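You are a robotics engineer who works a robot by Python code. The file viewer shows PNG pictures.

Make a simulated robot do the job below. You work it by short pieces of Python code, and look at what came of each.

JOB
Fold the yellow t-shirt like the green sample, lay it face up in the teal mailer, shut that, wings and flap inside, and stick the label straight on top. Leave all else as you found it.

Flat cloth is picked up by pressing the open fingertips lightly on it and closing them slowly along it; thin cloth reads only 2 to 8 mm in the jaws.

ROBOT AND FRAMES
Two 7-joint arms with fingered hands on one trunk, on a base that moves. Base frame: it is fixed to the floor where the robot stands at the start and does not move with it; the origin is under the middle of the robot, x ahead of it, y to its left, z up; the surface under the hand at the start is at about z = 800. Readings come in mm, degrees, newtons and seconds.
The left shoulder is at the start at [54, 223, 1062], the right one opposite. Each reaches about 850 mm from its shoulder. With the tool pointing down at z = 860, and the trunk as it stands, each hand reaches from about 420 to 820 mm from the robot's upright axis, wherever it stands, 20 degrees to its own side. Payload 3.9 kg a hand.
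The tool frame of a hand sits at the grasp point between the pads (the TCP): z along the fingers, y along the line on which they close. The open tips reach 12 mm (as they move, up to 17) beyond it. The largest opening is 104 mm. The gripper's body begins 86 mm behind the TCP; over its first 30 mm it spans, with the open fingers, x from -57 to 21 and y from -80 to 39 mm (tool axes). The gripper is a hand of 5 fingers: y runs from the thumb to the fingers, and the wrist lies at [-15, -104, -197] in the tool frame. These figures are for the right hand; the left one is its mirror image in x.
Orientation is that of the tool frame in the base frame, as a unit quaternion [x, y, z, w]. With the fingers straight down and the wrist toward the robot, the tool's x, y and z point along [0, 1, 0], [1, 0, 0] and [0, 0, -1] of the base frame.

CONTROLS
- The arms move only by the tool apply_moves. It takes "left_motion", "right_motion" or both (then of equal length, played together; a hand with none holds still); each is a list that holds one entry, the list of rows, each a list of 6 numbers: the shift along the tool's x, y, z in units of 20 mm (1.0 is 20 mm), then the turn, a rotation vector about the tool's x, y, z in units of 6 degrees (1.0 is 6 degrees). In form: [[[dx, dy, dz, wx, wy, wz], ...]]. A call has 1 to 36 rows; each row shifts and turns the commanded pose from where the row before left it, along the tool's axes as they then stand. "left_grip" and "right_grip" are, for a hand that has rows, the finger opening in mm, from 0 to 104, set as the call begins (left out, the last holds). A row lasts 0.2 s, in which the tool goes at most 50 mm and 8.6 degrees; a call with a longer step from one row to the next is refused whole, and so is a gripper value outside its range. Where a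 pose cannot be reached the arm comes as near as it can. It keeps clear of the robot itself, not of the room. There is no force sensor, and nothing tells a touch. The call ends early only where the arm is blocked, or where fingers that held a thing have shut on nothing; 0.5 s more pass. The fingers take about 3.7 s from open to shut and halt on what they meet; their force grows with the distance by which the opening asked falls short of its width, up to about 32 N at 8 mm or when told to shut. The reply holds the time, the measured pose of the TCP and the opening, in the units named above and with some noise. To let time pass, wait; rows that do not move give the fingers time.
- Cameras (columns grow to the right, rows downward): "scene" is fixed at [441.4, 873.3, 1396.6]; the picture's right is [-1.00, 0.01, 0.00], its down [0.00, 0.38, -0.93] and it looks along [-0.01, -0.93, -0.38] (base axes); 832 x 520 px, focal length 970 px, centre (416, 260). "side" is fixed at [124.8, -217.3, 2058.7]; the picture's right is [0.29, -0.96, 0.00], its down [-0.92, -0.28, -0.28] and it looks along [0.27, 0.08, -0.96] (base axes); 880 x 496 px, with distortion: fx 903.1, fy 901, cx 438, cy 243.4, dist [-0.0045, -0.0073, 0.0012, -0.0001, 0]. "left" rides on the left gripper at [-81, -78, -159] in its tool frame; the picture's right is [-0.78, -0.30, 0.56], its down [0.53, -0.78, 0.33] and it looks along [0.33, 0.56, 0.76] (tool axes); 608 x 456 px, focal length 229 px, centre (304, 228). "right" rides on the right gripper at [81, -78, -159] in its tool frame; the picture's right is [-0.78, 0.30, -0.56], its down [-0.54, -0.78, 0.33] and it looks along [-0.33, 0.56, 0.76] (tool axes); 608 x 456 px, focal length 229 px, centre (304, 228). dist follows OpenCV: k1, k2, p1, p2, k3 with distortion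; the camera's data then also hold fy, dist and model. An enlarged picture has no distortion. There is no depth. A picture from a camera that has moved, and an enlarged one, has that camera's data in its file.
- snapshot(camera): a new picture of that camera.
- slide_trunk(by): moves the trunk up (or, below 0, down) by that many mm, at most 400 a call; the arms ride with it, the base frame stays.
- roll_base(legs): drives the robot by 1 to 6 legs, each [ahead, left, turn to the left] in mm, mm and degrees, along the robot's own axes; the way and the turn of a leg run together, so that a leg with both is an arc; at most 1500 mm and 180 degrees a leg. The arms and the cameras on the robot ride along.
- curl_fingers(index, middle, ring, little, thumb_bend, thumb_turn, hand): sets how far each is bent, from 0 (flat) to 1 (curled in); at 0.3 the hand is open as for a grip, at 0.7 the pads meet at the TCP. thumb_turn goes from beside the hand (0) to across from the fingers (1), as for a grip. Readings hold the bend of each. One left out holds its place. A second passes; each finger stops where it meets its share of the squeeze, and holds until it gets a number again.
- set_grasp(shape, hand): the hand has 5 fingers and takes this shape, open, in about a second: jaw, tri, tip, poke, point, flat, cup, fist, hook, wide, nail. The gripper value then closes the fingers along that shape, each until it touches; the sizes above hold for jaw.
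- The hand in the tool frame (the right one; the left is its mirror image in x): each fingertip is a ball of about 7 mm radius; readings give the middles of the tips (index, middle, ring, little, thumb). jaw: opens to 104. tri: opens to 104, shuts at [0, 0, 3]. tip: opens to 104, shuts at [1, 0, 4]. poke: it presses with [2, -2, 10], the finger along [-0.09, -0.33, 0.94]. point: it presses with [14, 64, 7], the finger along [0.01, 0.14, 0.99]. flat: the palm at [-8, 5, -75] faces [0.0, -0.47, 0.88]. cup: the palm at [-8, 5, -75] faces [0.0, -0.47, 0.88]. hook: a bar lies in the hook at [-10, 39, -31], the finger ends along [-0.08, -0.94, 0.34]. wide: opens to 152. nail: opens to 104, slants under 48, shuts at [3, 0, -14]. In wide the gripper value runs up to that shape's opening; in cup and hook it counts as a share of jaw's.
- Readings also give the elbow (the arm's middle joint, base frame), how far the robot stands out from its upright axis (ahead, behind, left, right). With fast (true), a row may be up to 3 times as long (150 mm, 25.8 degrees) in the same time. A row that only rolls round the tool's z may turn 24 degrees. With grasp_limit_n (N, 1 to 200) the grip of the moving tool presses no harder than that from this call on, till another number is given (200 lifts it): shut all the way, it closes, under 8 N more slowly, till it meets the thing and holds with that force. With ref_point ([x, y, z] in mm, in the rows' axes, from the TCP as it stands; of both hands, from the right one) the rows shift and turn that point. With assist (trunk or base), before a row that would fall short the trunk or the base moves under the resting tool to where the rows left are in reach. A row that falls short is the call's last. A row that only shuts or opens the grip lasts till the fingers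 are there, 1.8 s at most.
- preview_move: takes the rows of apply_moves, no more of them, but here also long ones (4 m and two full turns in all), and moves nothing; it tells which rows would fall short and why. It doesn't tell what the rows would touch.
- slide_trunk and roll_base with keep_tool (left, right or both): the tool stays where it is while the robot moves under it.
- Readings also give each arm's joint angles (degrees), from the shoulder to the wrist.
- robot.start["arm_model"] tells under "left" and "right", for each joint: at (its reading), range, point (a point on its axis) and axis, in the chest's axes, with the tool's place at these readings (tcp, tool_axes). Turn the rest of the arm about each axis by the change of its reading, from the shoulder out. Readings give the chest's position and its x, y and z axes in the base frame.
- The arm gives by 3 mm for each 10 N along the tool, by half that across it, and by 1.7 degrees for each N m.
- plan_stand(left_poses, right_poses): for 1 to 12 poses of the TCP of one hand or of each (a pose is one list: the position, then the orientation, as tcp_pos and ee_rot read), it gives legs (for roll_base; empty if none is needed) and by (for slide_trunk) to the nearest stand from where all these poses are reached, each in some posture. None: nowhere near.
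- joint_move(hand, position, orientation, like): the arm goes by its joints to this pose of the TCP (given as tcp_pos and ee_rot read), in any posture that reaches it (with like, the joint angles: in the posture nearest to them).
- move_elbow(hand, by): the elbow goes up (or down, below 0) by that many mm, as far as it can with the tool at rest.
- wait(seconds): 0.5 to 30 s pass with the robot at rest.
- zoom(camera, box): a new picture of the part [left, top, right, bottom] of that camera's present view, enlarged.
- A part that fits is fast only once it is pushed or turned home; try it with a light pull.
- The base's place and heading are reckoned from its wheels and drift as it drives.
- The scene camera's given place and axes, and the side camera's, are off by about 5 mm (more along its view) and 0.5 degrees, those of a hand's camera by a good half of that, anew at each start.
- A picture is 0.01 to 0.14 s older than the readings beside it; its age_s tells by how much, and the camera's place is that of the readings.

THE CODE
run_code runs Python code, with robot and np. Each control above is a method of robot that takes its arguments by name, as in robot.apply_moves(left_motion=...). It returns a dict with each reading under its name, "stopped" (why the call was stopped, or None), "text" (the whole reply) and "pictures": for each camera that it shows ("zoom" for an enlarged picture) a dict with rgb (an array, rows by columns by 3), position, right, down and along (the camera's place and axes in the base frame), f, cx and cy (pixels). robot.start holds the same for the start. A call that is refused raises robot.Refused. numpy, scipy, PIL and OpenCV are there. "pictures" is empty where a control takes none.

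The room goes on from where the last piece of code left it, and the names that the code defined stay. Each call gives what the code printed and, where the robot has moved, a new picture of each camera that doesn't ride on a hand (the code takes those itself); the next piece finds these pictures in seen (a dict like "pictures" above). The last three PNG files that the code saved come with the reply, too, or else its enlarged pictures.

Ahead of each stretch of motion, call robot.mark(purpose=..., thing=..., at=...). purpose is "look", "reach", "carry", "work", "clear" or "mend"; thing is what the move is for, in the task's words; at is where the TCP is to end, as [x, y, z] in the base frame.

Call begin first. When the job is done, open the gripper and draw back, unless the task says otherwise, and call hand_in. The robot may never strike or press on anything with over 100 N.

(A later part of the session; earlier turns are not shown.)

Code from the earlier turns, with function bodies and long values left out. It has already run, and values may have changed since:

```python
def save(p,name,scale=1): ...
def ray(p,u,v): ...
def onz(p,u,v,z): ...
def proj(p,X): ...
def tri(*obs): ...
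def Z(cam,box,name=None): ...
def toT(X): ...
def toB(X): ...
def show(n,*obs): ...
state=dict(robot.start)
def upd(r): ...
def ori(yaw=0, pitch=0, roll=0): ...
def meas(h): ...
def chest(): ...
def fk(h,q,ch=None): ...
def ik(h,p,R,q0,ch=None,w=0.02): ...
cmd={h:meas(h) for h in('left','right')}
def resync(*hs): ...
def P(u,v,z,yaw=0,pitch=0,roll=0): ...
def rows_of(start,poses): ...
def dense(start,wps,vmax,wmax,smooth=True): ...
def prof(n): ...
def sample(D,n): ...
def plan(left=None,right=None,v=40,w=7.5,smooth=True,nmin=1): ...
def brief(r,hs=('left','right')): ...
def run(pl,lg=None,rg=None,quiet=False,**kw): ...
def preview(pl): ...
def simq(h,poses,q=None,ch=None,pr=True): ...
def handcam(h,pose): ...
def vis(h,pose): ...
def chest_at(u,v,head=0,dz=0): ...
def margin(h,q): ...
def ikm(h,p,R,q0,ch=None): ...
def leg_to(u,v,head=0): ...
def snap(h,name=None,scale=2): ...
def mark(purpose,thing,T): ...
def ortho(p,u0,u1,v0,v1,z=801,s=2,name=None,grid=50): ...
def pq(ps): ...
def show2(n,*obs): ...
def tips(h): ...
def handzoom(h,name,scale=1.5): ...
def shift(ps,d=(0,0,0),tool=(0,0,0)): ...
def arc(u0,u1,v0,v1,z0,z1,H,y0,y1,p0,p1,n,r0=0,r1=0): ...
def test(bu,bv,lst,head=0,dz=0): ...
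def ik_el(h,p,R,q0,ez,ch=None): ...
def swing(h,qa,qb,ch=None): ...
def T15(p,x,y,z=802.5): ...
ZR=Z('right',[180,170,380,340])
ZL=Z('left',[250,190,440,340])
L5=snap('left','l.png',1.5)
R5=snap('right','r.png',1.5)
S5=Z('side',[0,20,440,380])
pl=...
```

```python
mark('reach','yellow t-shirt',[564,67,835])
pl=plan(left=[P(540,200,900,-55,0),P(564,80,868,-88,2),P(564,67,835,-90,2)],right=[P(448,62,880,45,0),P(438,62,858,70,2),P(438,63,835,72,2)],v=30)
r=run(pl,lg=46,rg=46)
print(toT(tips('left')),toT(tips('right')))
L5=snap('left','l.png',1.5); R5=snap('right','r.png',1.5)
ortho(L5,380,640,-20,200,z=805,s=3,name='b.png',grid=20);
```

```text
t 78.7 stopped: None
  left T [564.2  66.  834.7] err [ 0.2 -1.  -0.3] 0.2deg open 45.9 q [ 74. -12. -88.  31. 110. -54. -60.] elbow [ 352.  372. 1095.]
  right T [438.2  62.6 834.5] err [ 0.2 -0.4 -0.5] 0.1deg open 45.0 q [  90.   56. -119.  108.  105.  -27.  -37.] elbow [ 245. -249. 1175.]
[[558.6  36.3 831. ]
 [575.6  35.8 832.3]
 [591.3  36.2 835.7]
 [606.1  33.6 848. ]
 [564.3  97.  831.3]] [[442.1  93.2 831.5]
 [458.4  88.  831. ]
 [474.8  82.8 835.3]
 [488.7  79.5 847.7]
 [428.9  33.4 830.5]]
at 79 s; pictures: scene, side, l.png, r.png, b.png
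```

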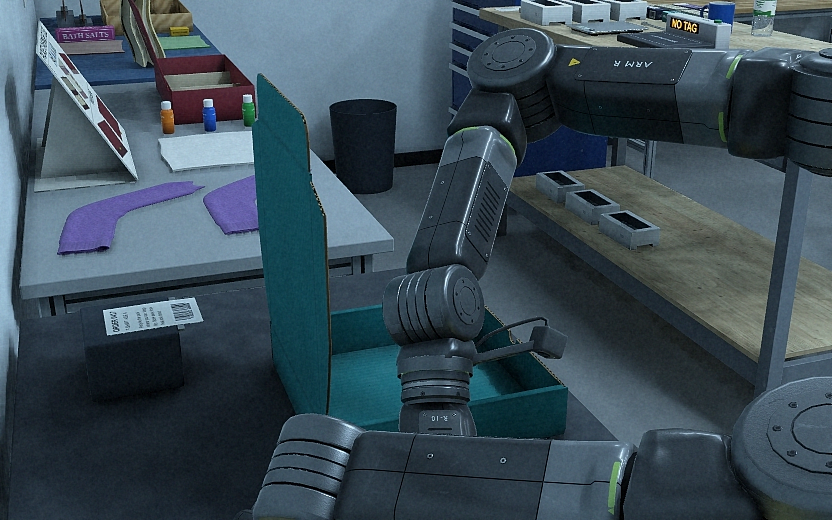

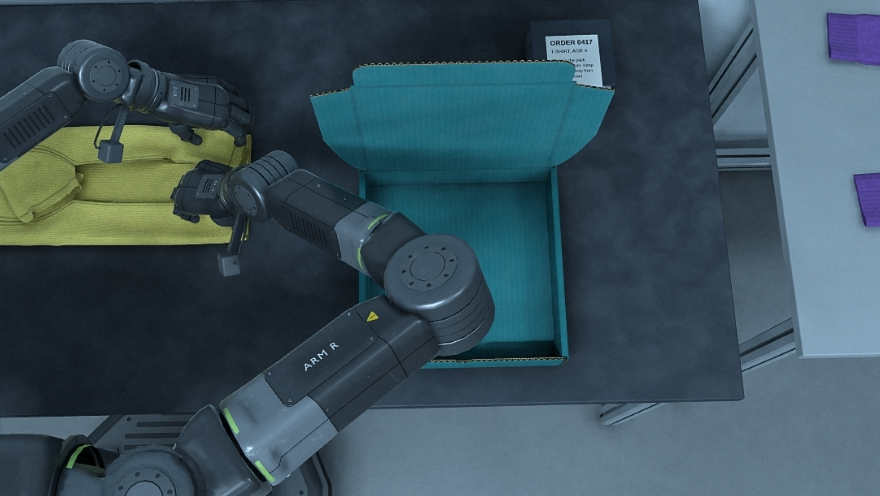

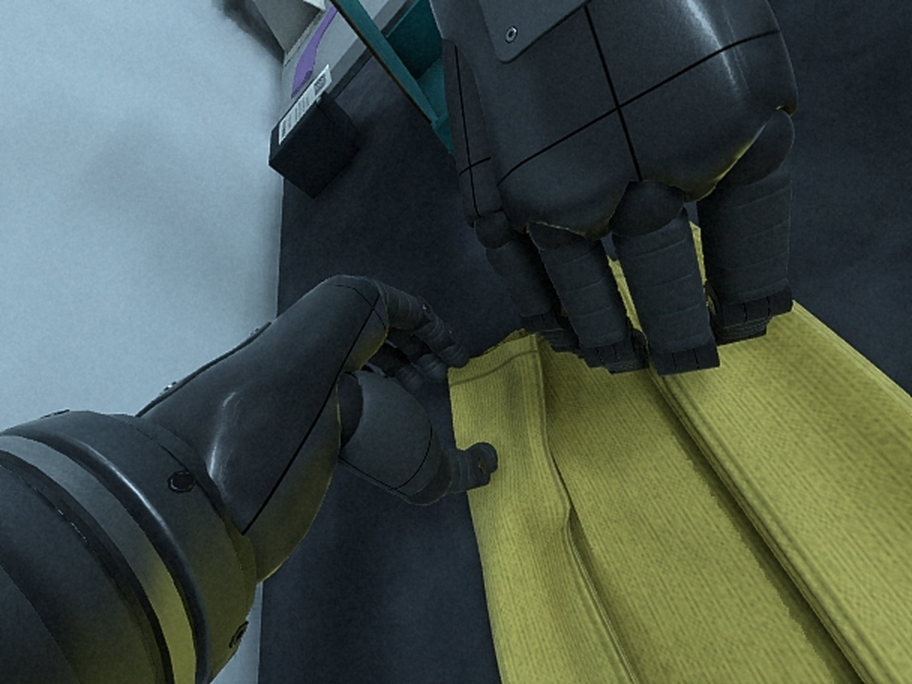

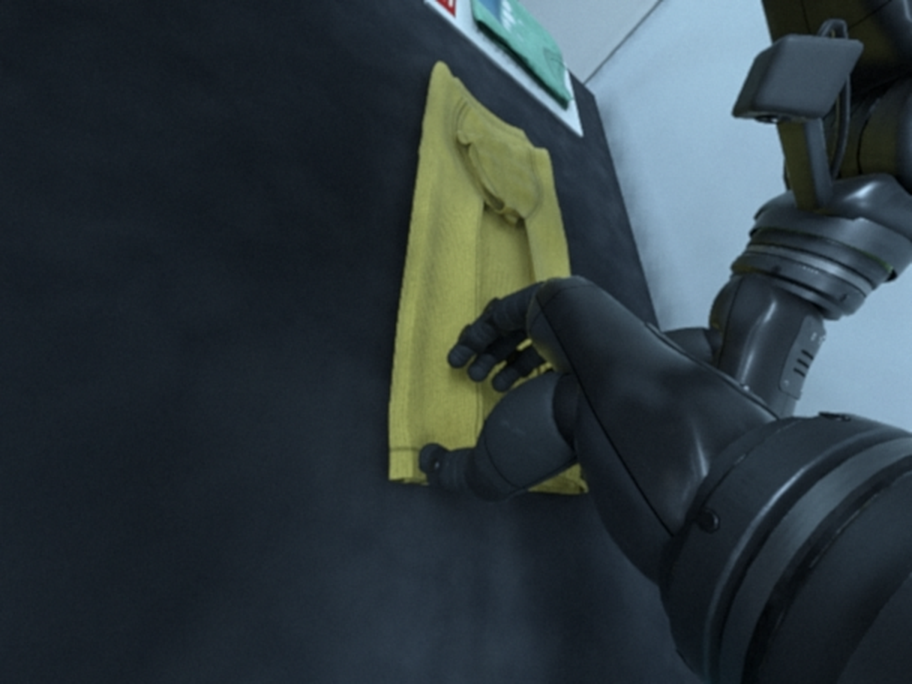

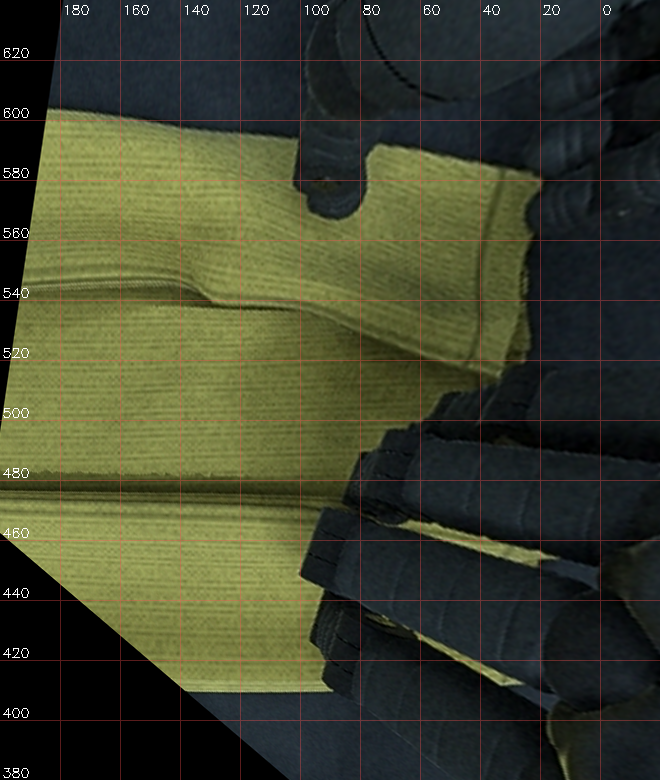

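```python
mark('work','yellow t-shirt',[561,65,810])
r=run(plan(left=[P(561,65,810.5,-90,2)],right=[P(439,63,810.5,72,2)],v=7,nmin=5))
print(toT(tips('left')),toT(tips('right')))
n=10
pl={'left':[cmd['left']]*n,'right':[cmd['right']]*n}
r=run(pl,lg=0,rg=0)
print(state['left_fingertips'],state['right_fingertips'])
handzoom('left','l.png'); handzoom('right','r.png'); R5=snap('right','a.png',1.5)
```

```text
t 80.2 stopped: None
  left T [561.   64.3 815.5] err [ 0.  -0.7  5. ] 0.4deg open 46.1 q [ 72. -15. -87.  26. 109. -54. -63.] elbow [ 344.  358. 1086.]
  right T [439.3  63.2 815. ] err [0.3 0.2 4.5] 0.4deg open 46.4 q [  87.   55. -118.  105.  104.  -25.  -38.] elbow [ 251. -243. 1165.]
[[555.5  34.6 811.7]
 [572.5  34.1 813. ]
 [588.2  34.6 816.5]
 [602.9  31.9 828.8]
 [562.   97.  812. ]] [[443.3  93.8 811.9]
 [459.6  88.6 811.4]
 [476.1  83.4 815.8]
 [489.9  80.1 828.1]
 [430.   34.1 811.1]]
t 84.4 stopped: None
  left T [561.1  62.7 815.5] err [ 0.1 -2.3  5. ] 0.6deg open 0.0 q [ 72. -15. -86.  25. 110. -53. -64.] elbow [ 344.  357. 1085.]
  right T [440.7  63.8 815.3] err [1.7 0.8 4.8] 0.4deg open 0.0 q [  87.   55. -118.  105.  105.  -25.  -39.] elbow [ 249. -244. 1163.]
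[[-6.8, 3.8, 5.0], [8.7, 5.0, 5.0], [26.4, 0.2, 0.2], [42.4, 2.2, -11.5], [2.0, -9.2, 3.5]] [[6.1, 2.8, 4.3], [-11.4, 3.5, 5.2], [-28.7, 0.1, 0.8], [-41.6, 1.6, -11.8], [-1.0, -13.6, 3.2]]
at 84 s; pictures: scene, side, l.png, r.png, a.png
```

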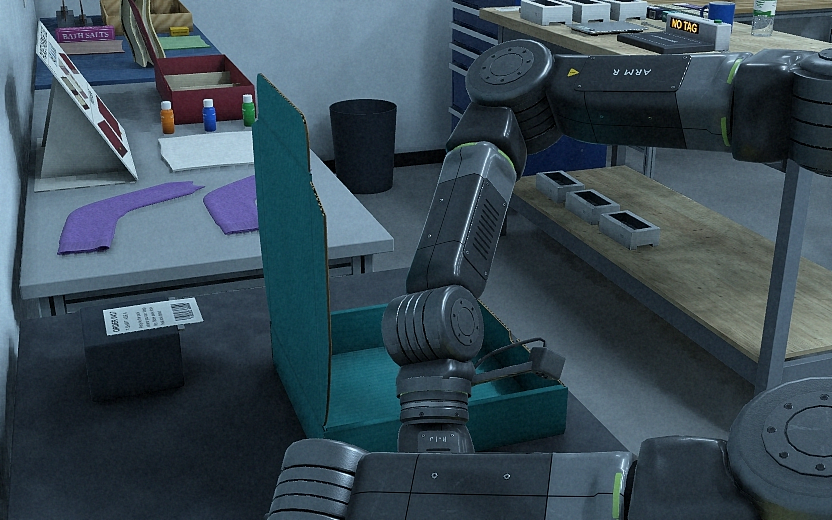

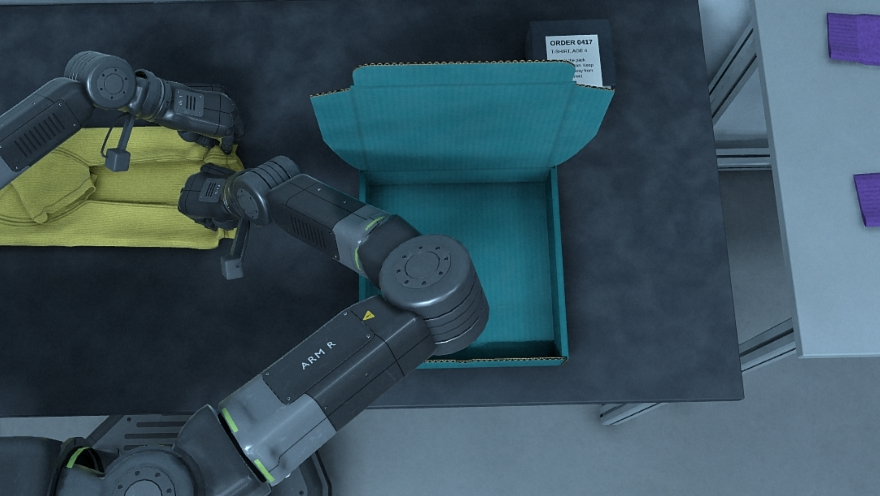

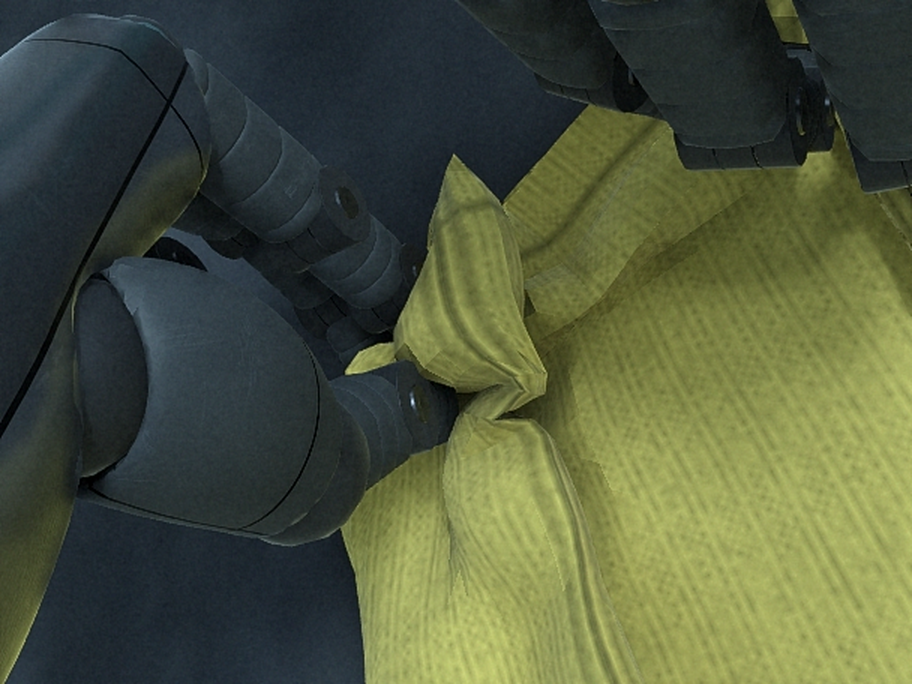

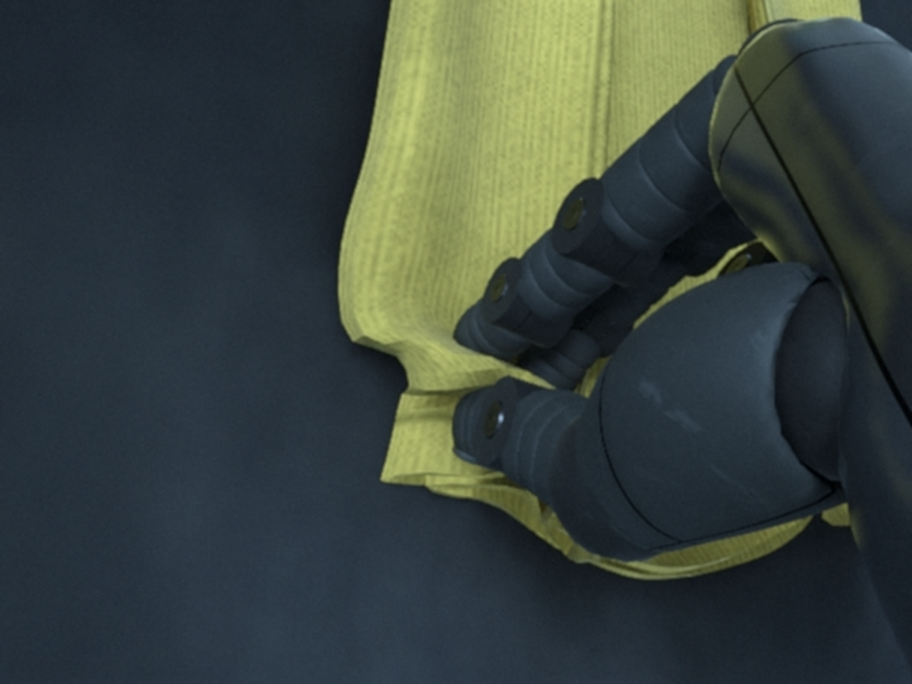

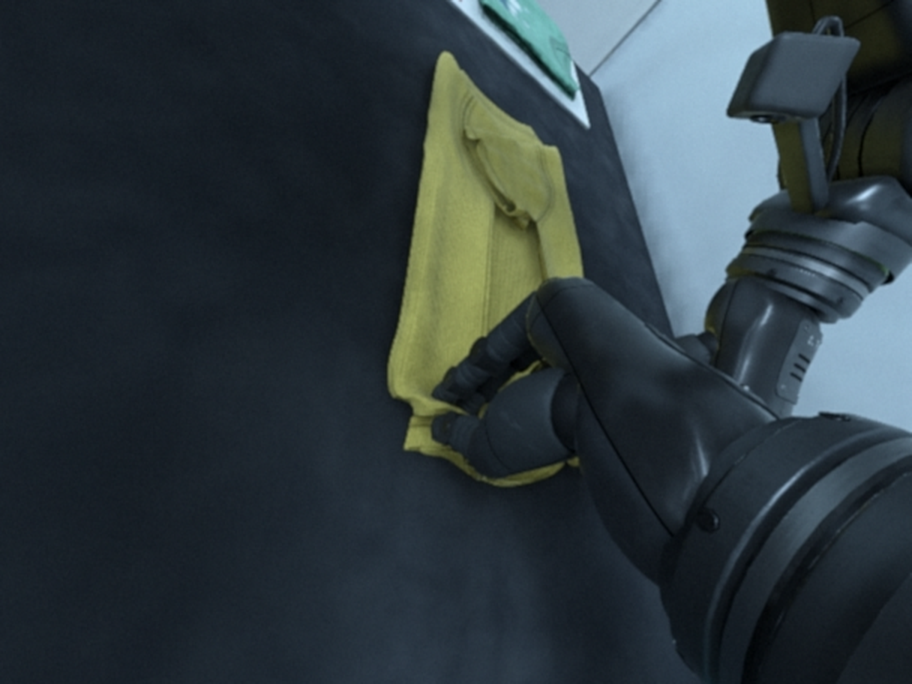

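```python
print(T15(R5,445,52,806),T15(R5,557,147,806))
aL=arc(561,570,63,350,814,832,128,-90,-90,2,20,24); aR=arc(440,448,63,350,814,832,128,72,90,2,-20,24)
preview({'left':aL,'right':aR})
mark('work','yellow t-shirt',[570,350,832])
r=run({'left':aL[:10],'right':aR[:10]})
L4=snap('left','l.png',1.5); R4=snap('right','r.png',1.5)
```

```text
[427.5 447.8 806. ] [603.8 443.6 806. ]
every row is in reach
left fingertips at the last pose, as now bent (base frame): [[427.0, 502.0, 829.0], [443.0, 507.0, 829.0], [458.0, 518.0, 832.0], [472.0, 525.0, 844.0], [432.0, 517.0, 826.0]]
right fingertips at the last pose, as now bent (base frame): [[311.0, 473.0, 827.0], [327.0, 478.0, 826.0], [344.0, 481.0, 831.0], [355.0, 492.0, 842.0], [322.0, 460.0, 834.0]]
t 87.1 stopped: None
  left T [564.3 166.  944.6] err [ 0.  -0.5  0.3] 0.4deg open 0.0 q [ 82.  14. -85.  65. 114. -54. -51.] elbow [ 369.  523. 1136.]
  right T [443.5 166.1 944.1] err [ 0.6 -0.3 -0.2] 0.2deg open 0.0 q [ 106.   38. -116.  109.  105.  -42.  -17.] elbow [ 313. -170. 1252.]
at 87 s; pictures: scene, side, l.png, r.png
```

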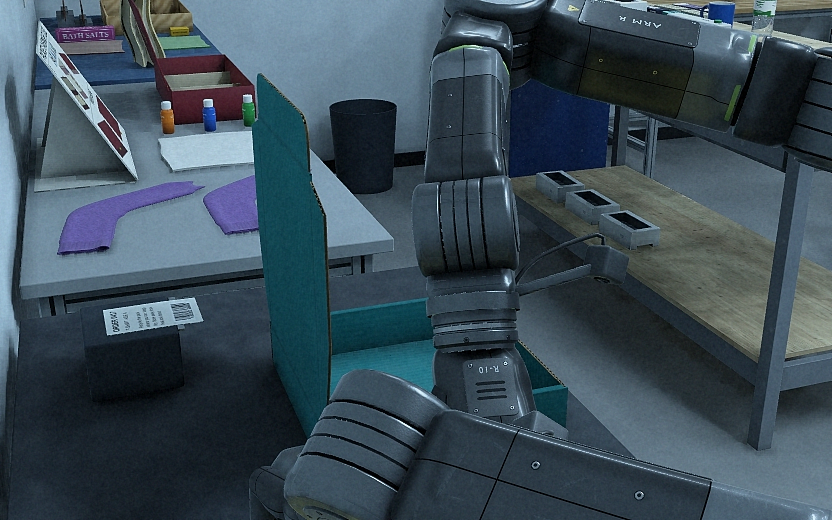

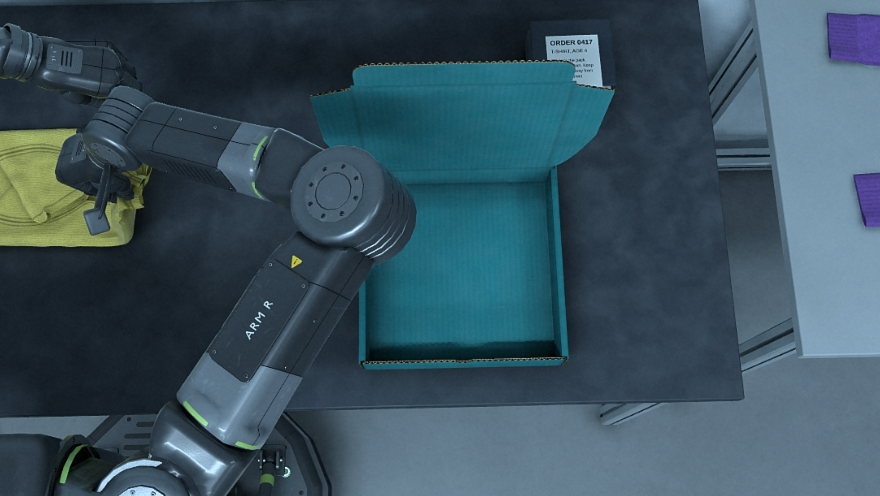

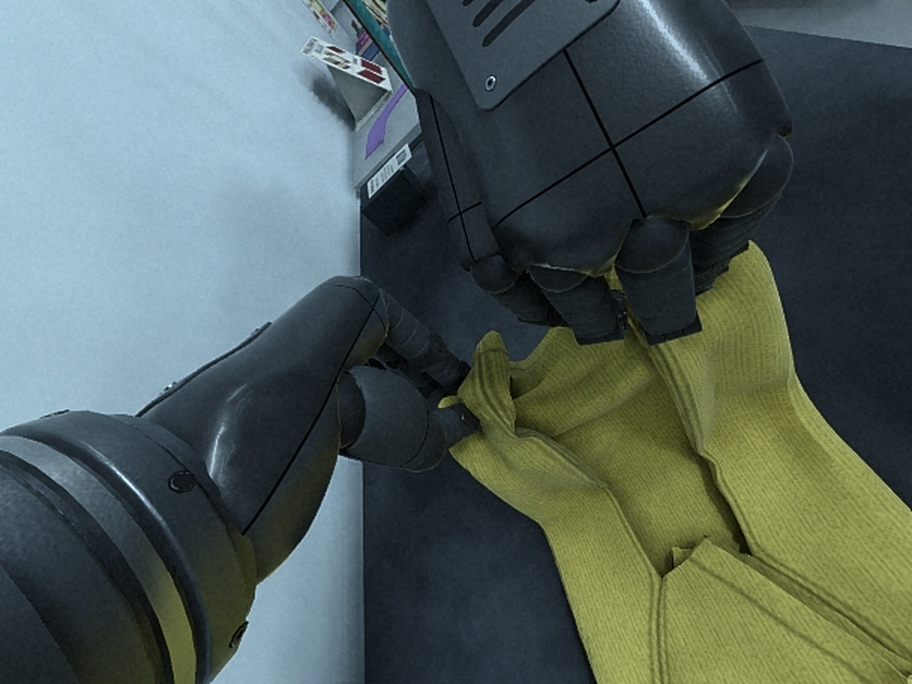

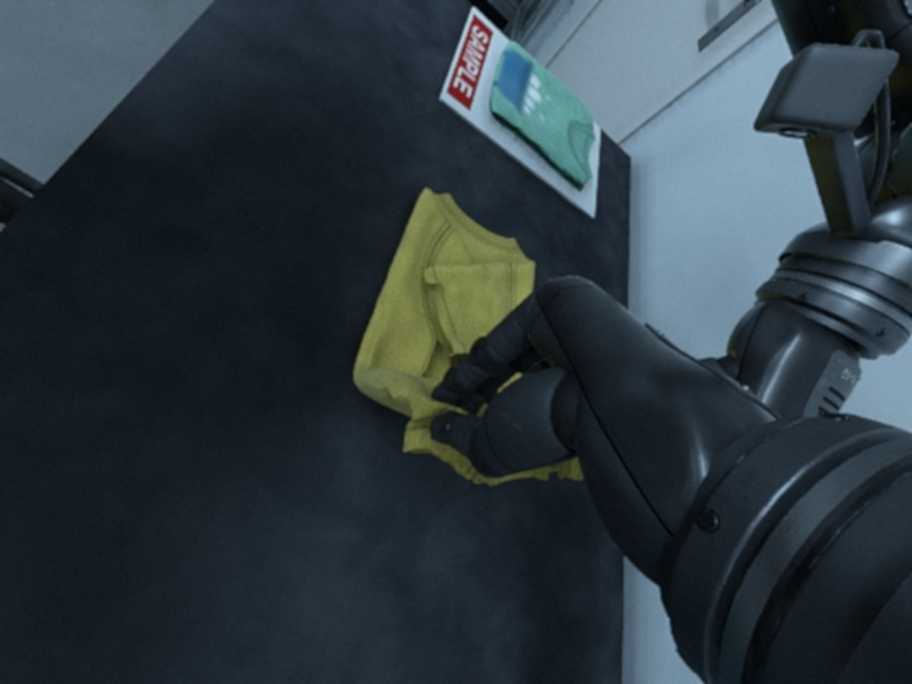

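```python
for xy in [(427,188),(536,262),(447,194),(515,238)]: print(T15(R4,*xy,804))
r=run({'left':aL[10:],'right':aR[10:]})
L4=snap('left','l.png',1.5); R4=snap('right','r.png',1.5)
ortho(R4,380,640,160,480,z=808,s=2.5,name='a.png',grid=20);
```

```text
[424.7 435.9 804. ]
[600.3 430.4 804. ]
[450.1 445.5 804. ]
[559.  446.5 804. ]
t 90.9 stopped: None
  left T [569.8 351.5 832.7] err [-0.2  1.5  0.7] 0.2deg open 0.0 q [ 63.  32. -73.  57. 128. -63. -88.] elbow [ 306.  617. 1057.]
  right T [449.2 350.6 831.9] err [ 1.2  0.6 -0.1] 0.2deg open 0.0 q [  87.   -3. -110.   73.   97.  -53.  -16.] elbow [ 375.   48. 1159.]
at 91 s; pictures: scene, side, l.png, r.png, a.png
```

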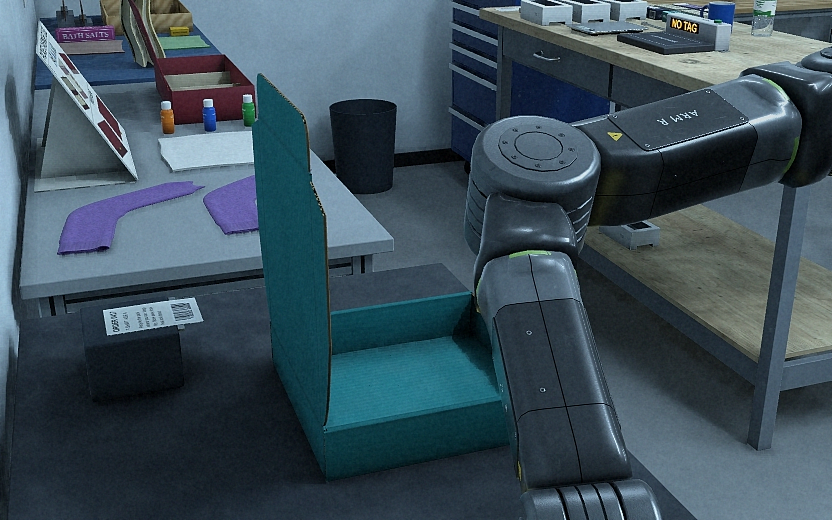

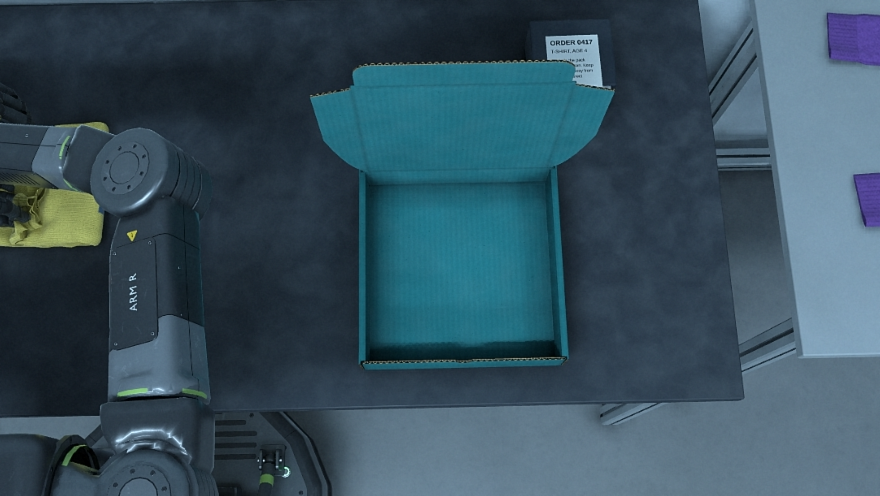

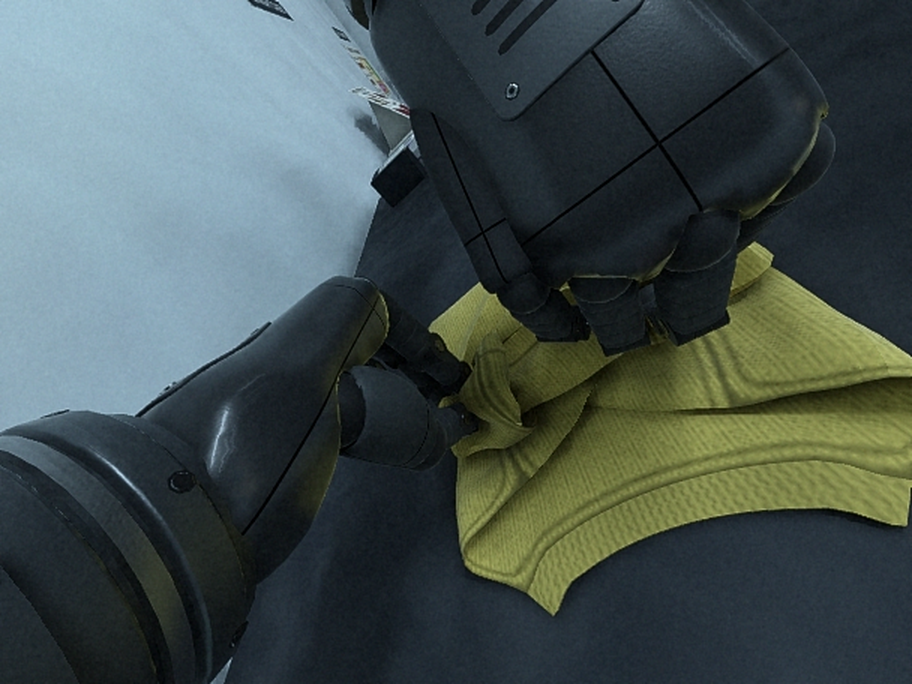

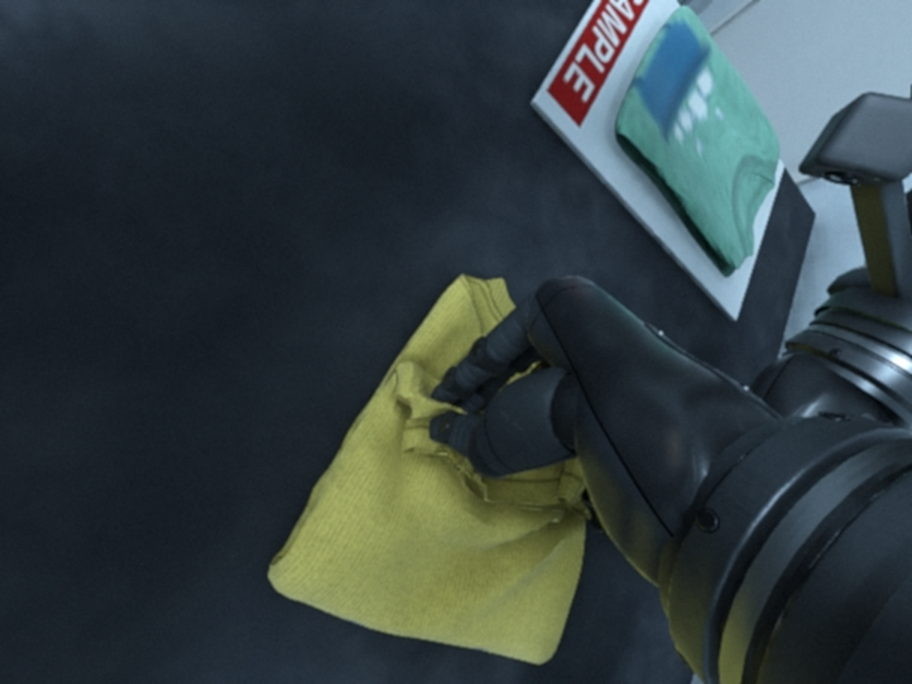

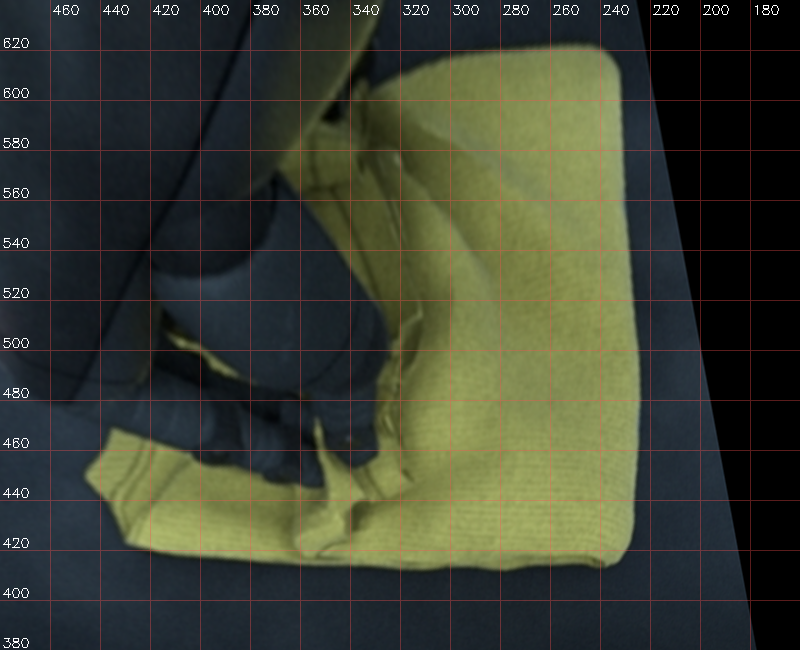

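```python
mark('clear','yellow t-shirt',[570,348,850])
r=run(plan(left=[P(570,348,850,-90,0)],right=[P(448,348,850,90,0)],nmin=9),lg=46,rg=46)
L4=snap('left','l.png',1.5); R4=snap('right','r.png',1.5)
ortho(R4,380,640,160,480,z=815,s=2.5,name='a.png',grid=20); print(toT(tips('left')),toT(tips('right')))
```

```text
t 94.1 stopped: None
  left T [569.8 346.9 850.2] err [-0.2 -1.1  0.2] 0.3deg open 47.2 q [ 74.  31. -85.  66. 112. -61. -66.] elbow [ 330.  610. 1103.]
  right T [449.4 348.  849.8] err [ 1.4 -0.  -0.2] 0.3deg open 46.3 q [  80.   12. -100.   85.   93.  -41.  -22.] elbow [ 368.  -35. 1123.]
[[564.3 315.7 847.6]
 [581.3 317.5 847.1]
 [596.8 316.8 850.6]
 [613.  314.2 863. ]
 [569.5 377.7 847.1]] [[443.6 377.8 846.2]
 [459.3 378.4 845.5]
 [476.6 378.5 849.5]
 [492.  379.5 861.8]
 [449.8 317.2 847.1]]
at 94 s; pictures: scene, side, l.png, r.png, a.png
```

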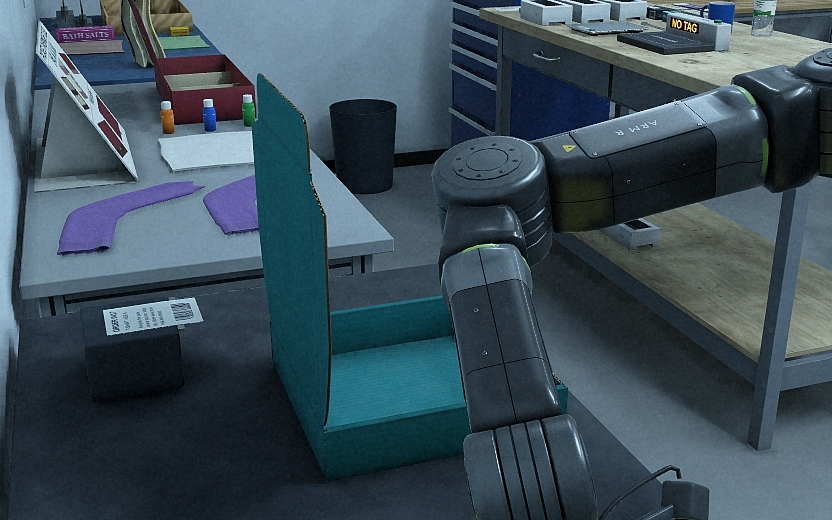

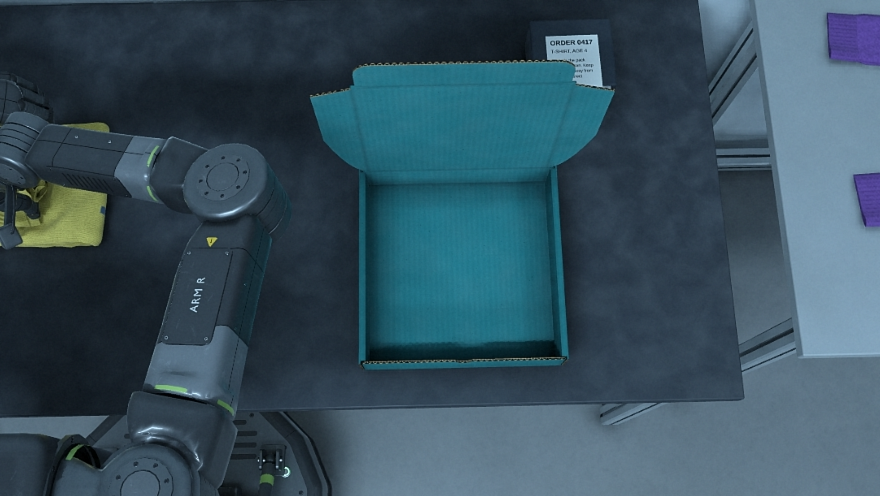

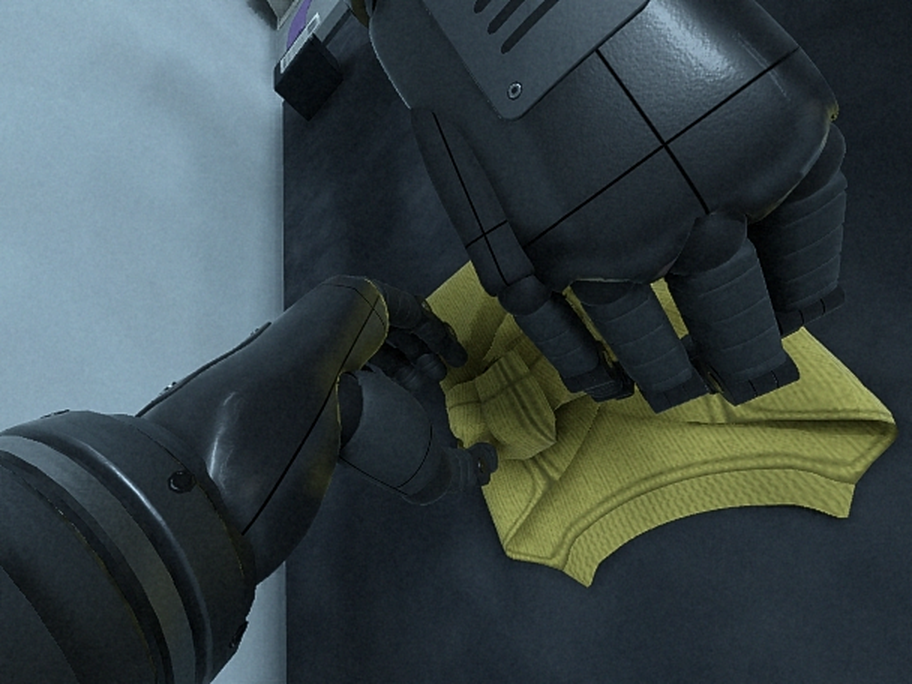

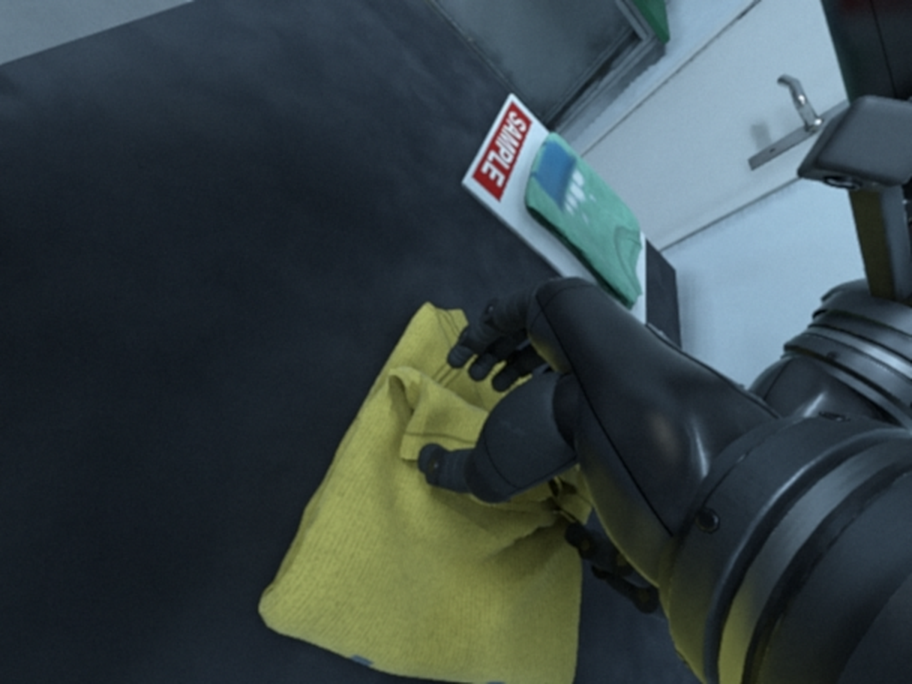

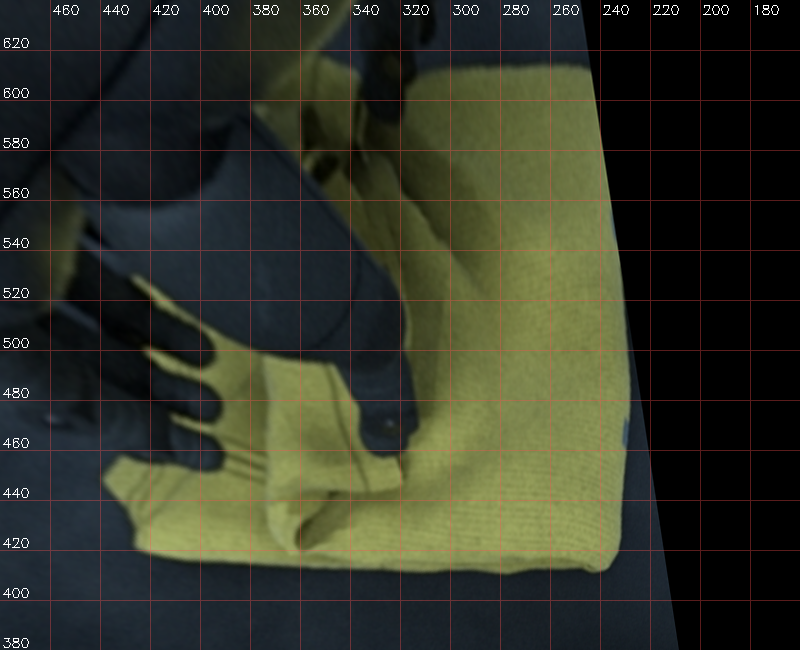

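```python
mark('work','yellow t-shirt',[570,395,855])
def sw(u,yaw,s): return [P(u,326,843,yaw,14*s),P(u,334,832,yaw,14*s),P(u,400,832,yaw,14*s),P(u,460,831,yaw,14*s),P(u,455,862,yaw,7*s),P(u,395,858,yaw,2)]
pl=plan(left=sw(566,-90,-1),right=sw(449,90,1),v=15,w=6)
r=run(pl)
L4=snap('left','l.png',1.5); R4=snap('right','r.png',1.5)
ortho(R4,380,640,160,480,z=812,s=2.5,name='a.png',grid=20); print(toT(tips('left')),toT(tips('right')))
```

```text
t 98.6 stopped: None
  left T [565.7 394.  857.8] err [-0.3 -1.  -0.2] 0.2deg open 47.2 q [ 74.  36. -85.  67. 116. -63. -71.] elbow [ 315.  640. 1111.]
  right T [450.4 394.9 857.8] err [ 1.4 -0.1 -0.2] 0.2deg open 46.1 q [ 78.   6. -97.  79.  92. -42. -22.] elbow [ 368.    1. 1111.]
[[558.9 364.4 856.3]
 [577.  364.5 855.5]
 [592.5 363.8 858.9]
 [608.7 361.5 871.3]
 [565.5 424.7 853.8]] [[444.6 424.9 855.3]
 [460.3 425.5 854.6]
 [477.6 425.4 858.5]
 [493.1 426.  870.8]
 [450.8 364.3 854. ]]
at 99 s; pictures: scene, side, l.png, r.png, a.png
```

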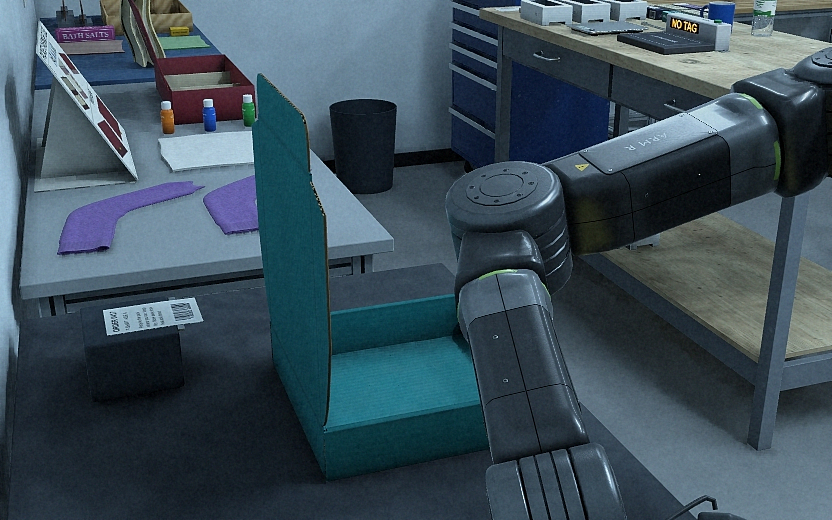

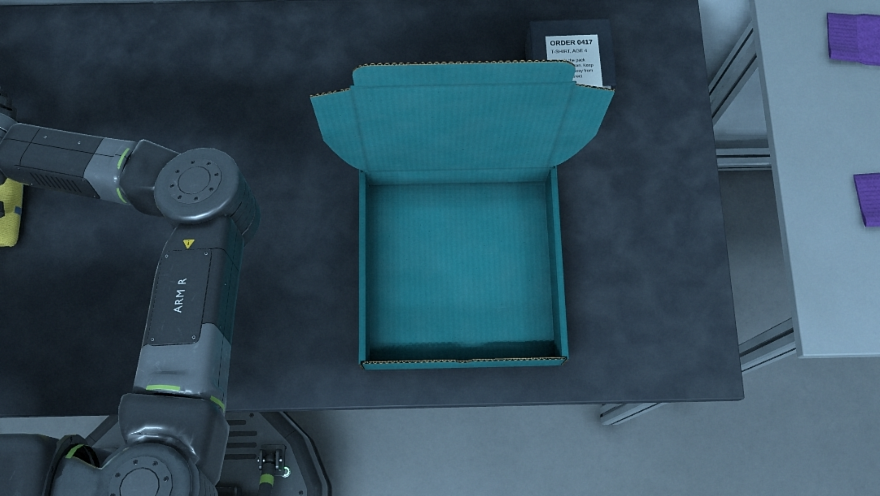

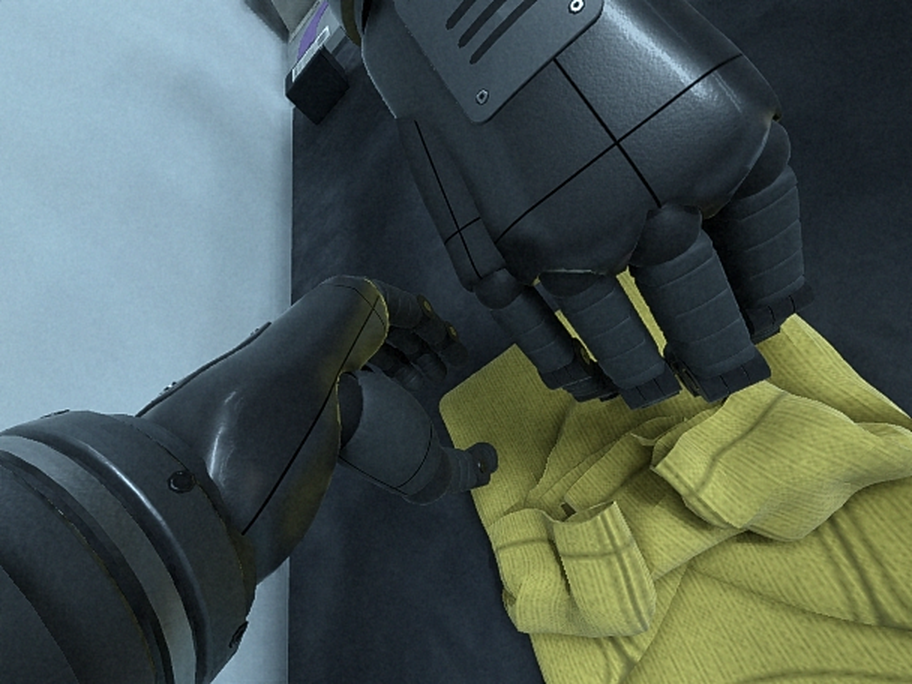

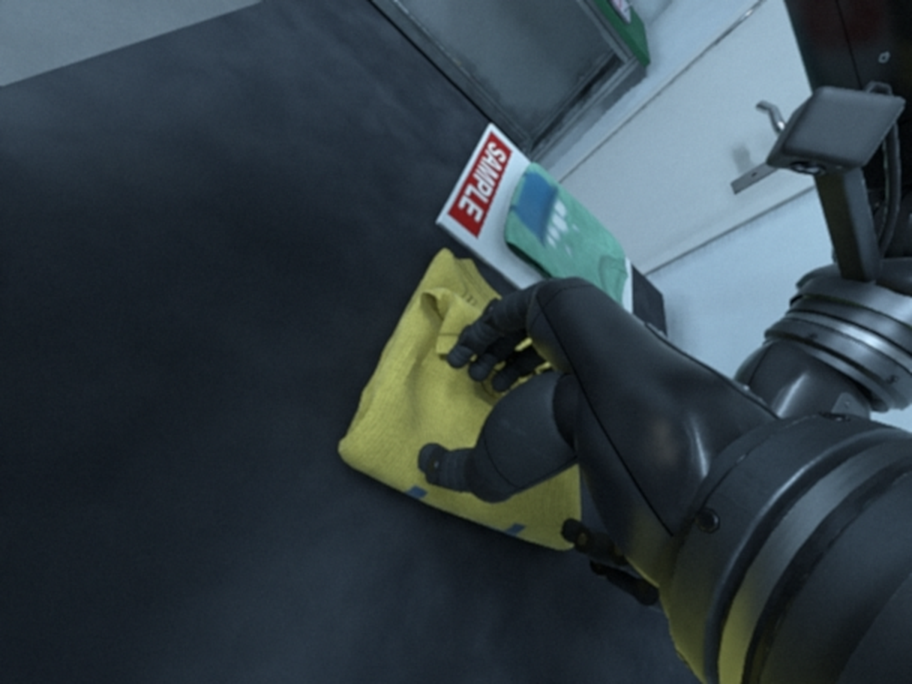

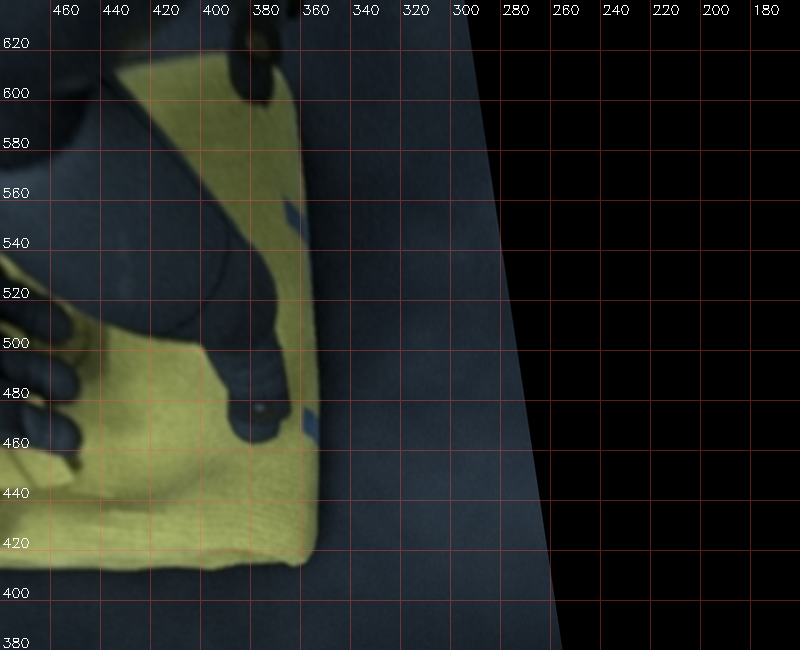

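```python
ortho(R4,380,720,320,640,z=810,s=2.5,name='a.png',grid=20); ortho(L4,380,640,320,600,z=815,s=2.5,name='b.png',grid=20)
show('fold far corner',(L4,440/1.5,402/1.5),(R4,578/1.5,545/1.5))
show('print',(R4,416/1.5,493/1.5),(seen['side'],17,211))
print(T15(R4,437,223,803),T15(L4,440,402,812),T15(L4,521,343,812),toT(onz(seen['side'],22,190,812)),toT(onz(seen['side'],18,240,812)))
```

```text
fold far corner B [451.9 535.  828.2] T [596.4 367.1 828.2] [1.0, 1.0]
print B [338.1 487.3 811.8] T [473.4 357.4 811.8] [3.6, 3.6]
[404.2 581.8 803. ] [605.  358.3 812. ] [529.4 352.6 812. ] [509.1 356.  812. ] [432.4 353.2 812. ]
at 99 s; pictures: a.png, b.png
```

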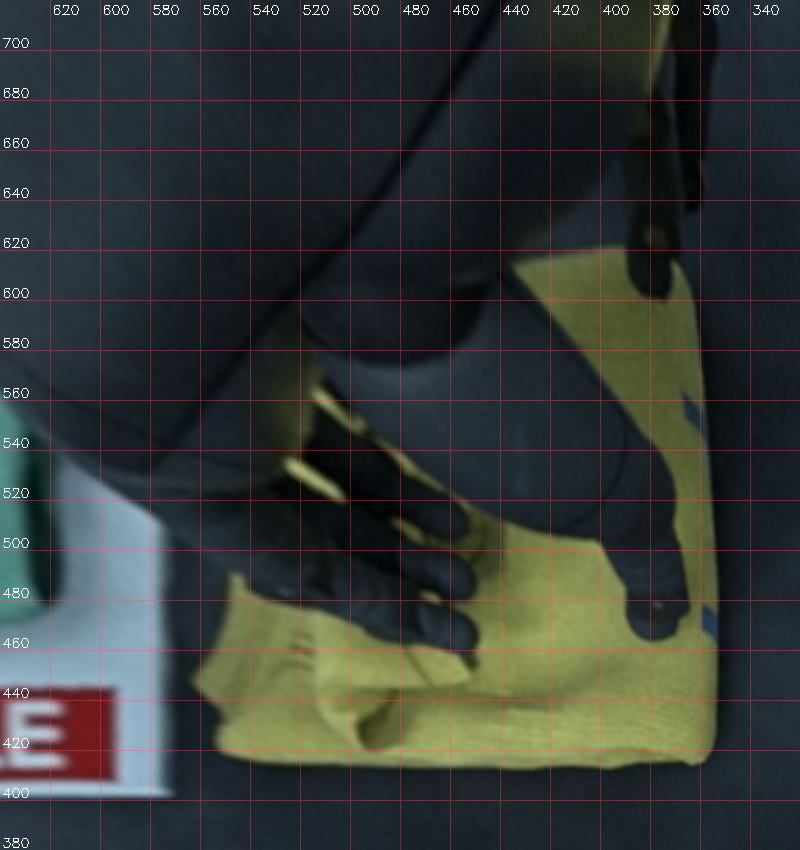

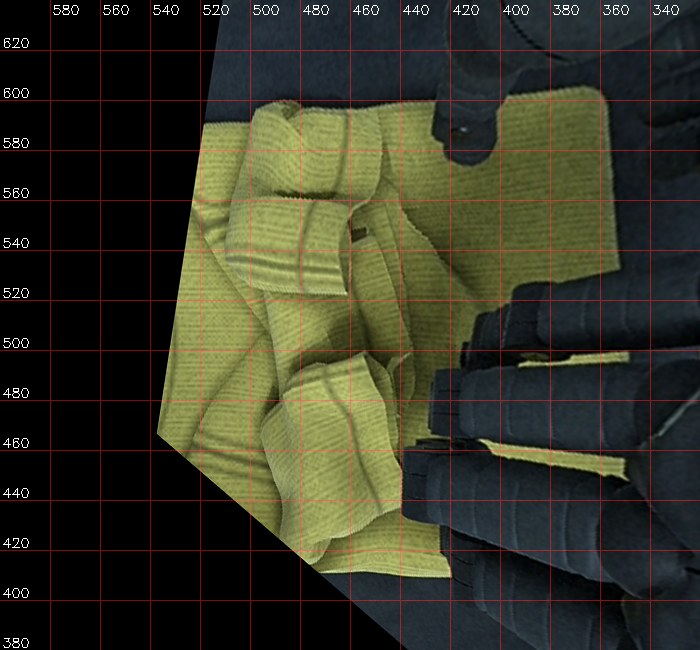

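```python
mark('reach','yellow t-shirt',[572,381,813])
r=run(plan(left=[P(572,381,842,-90,-4),P(572,381,813,-90,-4)],right=[P(441,374,842,90,8),P(441,374,813,90,8)],v=9,nmin=6),lg=39,rg=39)
print(toT(tips('left')),toT(tips('right')))
handzoom('left','l.png'); handzoom('right','r.png');
```

```text
t 100.8 stopped: None
  left T [571.6 378.8 816.4] err [-0.4 -2.2  3.4] 0.4deg open 38.2 q [ 73.  31. -88.  62. 111. -60. -69.] elbow [ 327.  611. 1098.]
  right T [441.9 373.9 815.3] err [ 0.9 -0.1  2.3] 0.2deg open 40.0 q [ 71.  12. -97.  82.  92. -35. -29.] elbow [ 353.  -32. 1074.]
[[565.5 352.4 810.7]
 [582.7 352.8 809.9]
 [599.1 351.1 814.6]
 [614.7 348.  826.4]
 [571.4 407.2 815. ]] [[436.3 400.8 814.8]
 [452.9 401.  815.3]
 [468.8 401.  818.7]
 [484.9 401.7 832.2]
 [441.9 347.8 808.6]]
at 101 s; pictures: scene, side, l.png, r.png
```

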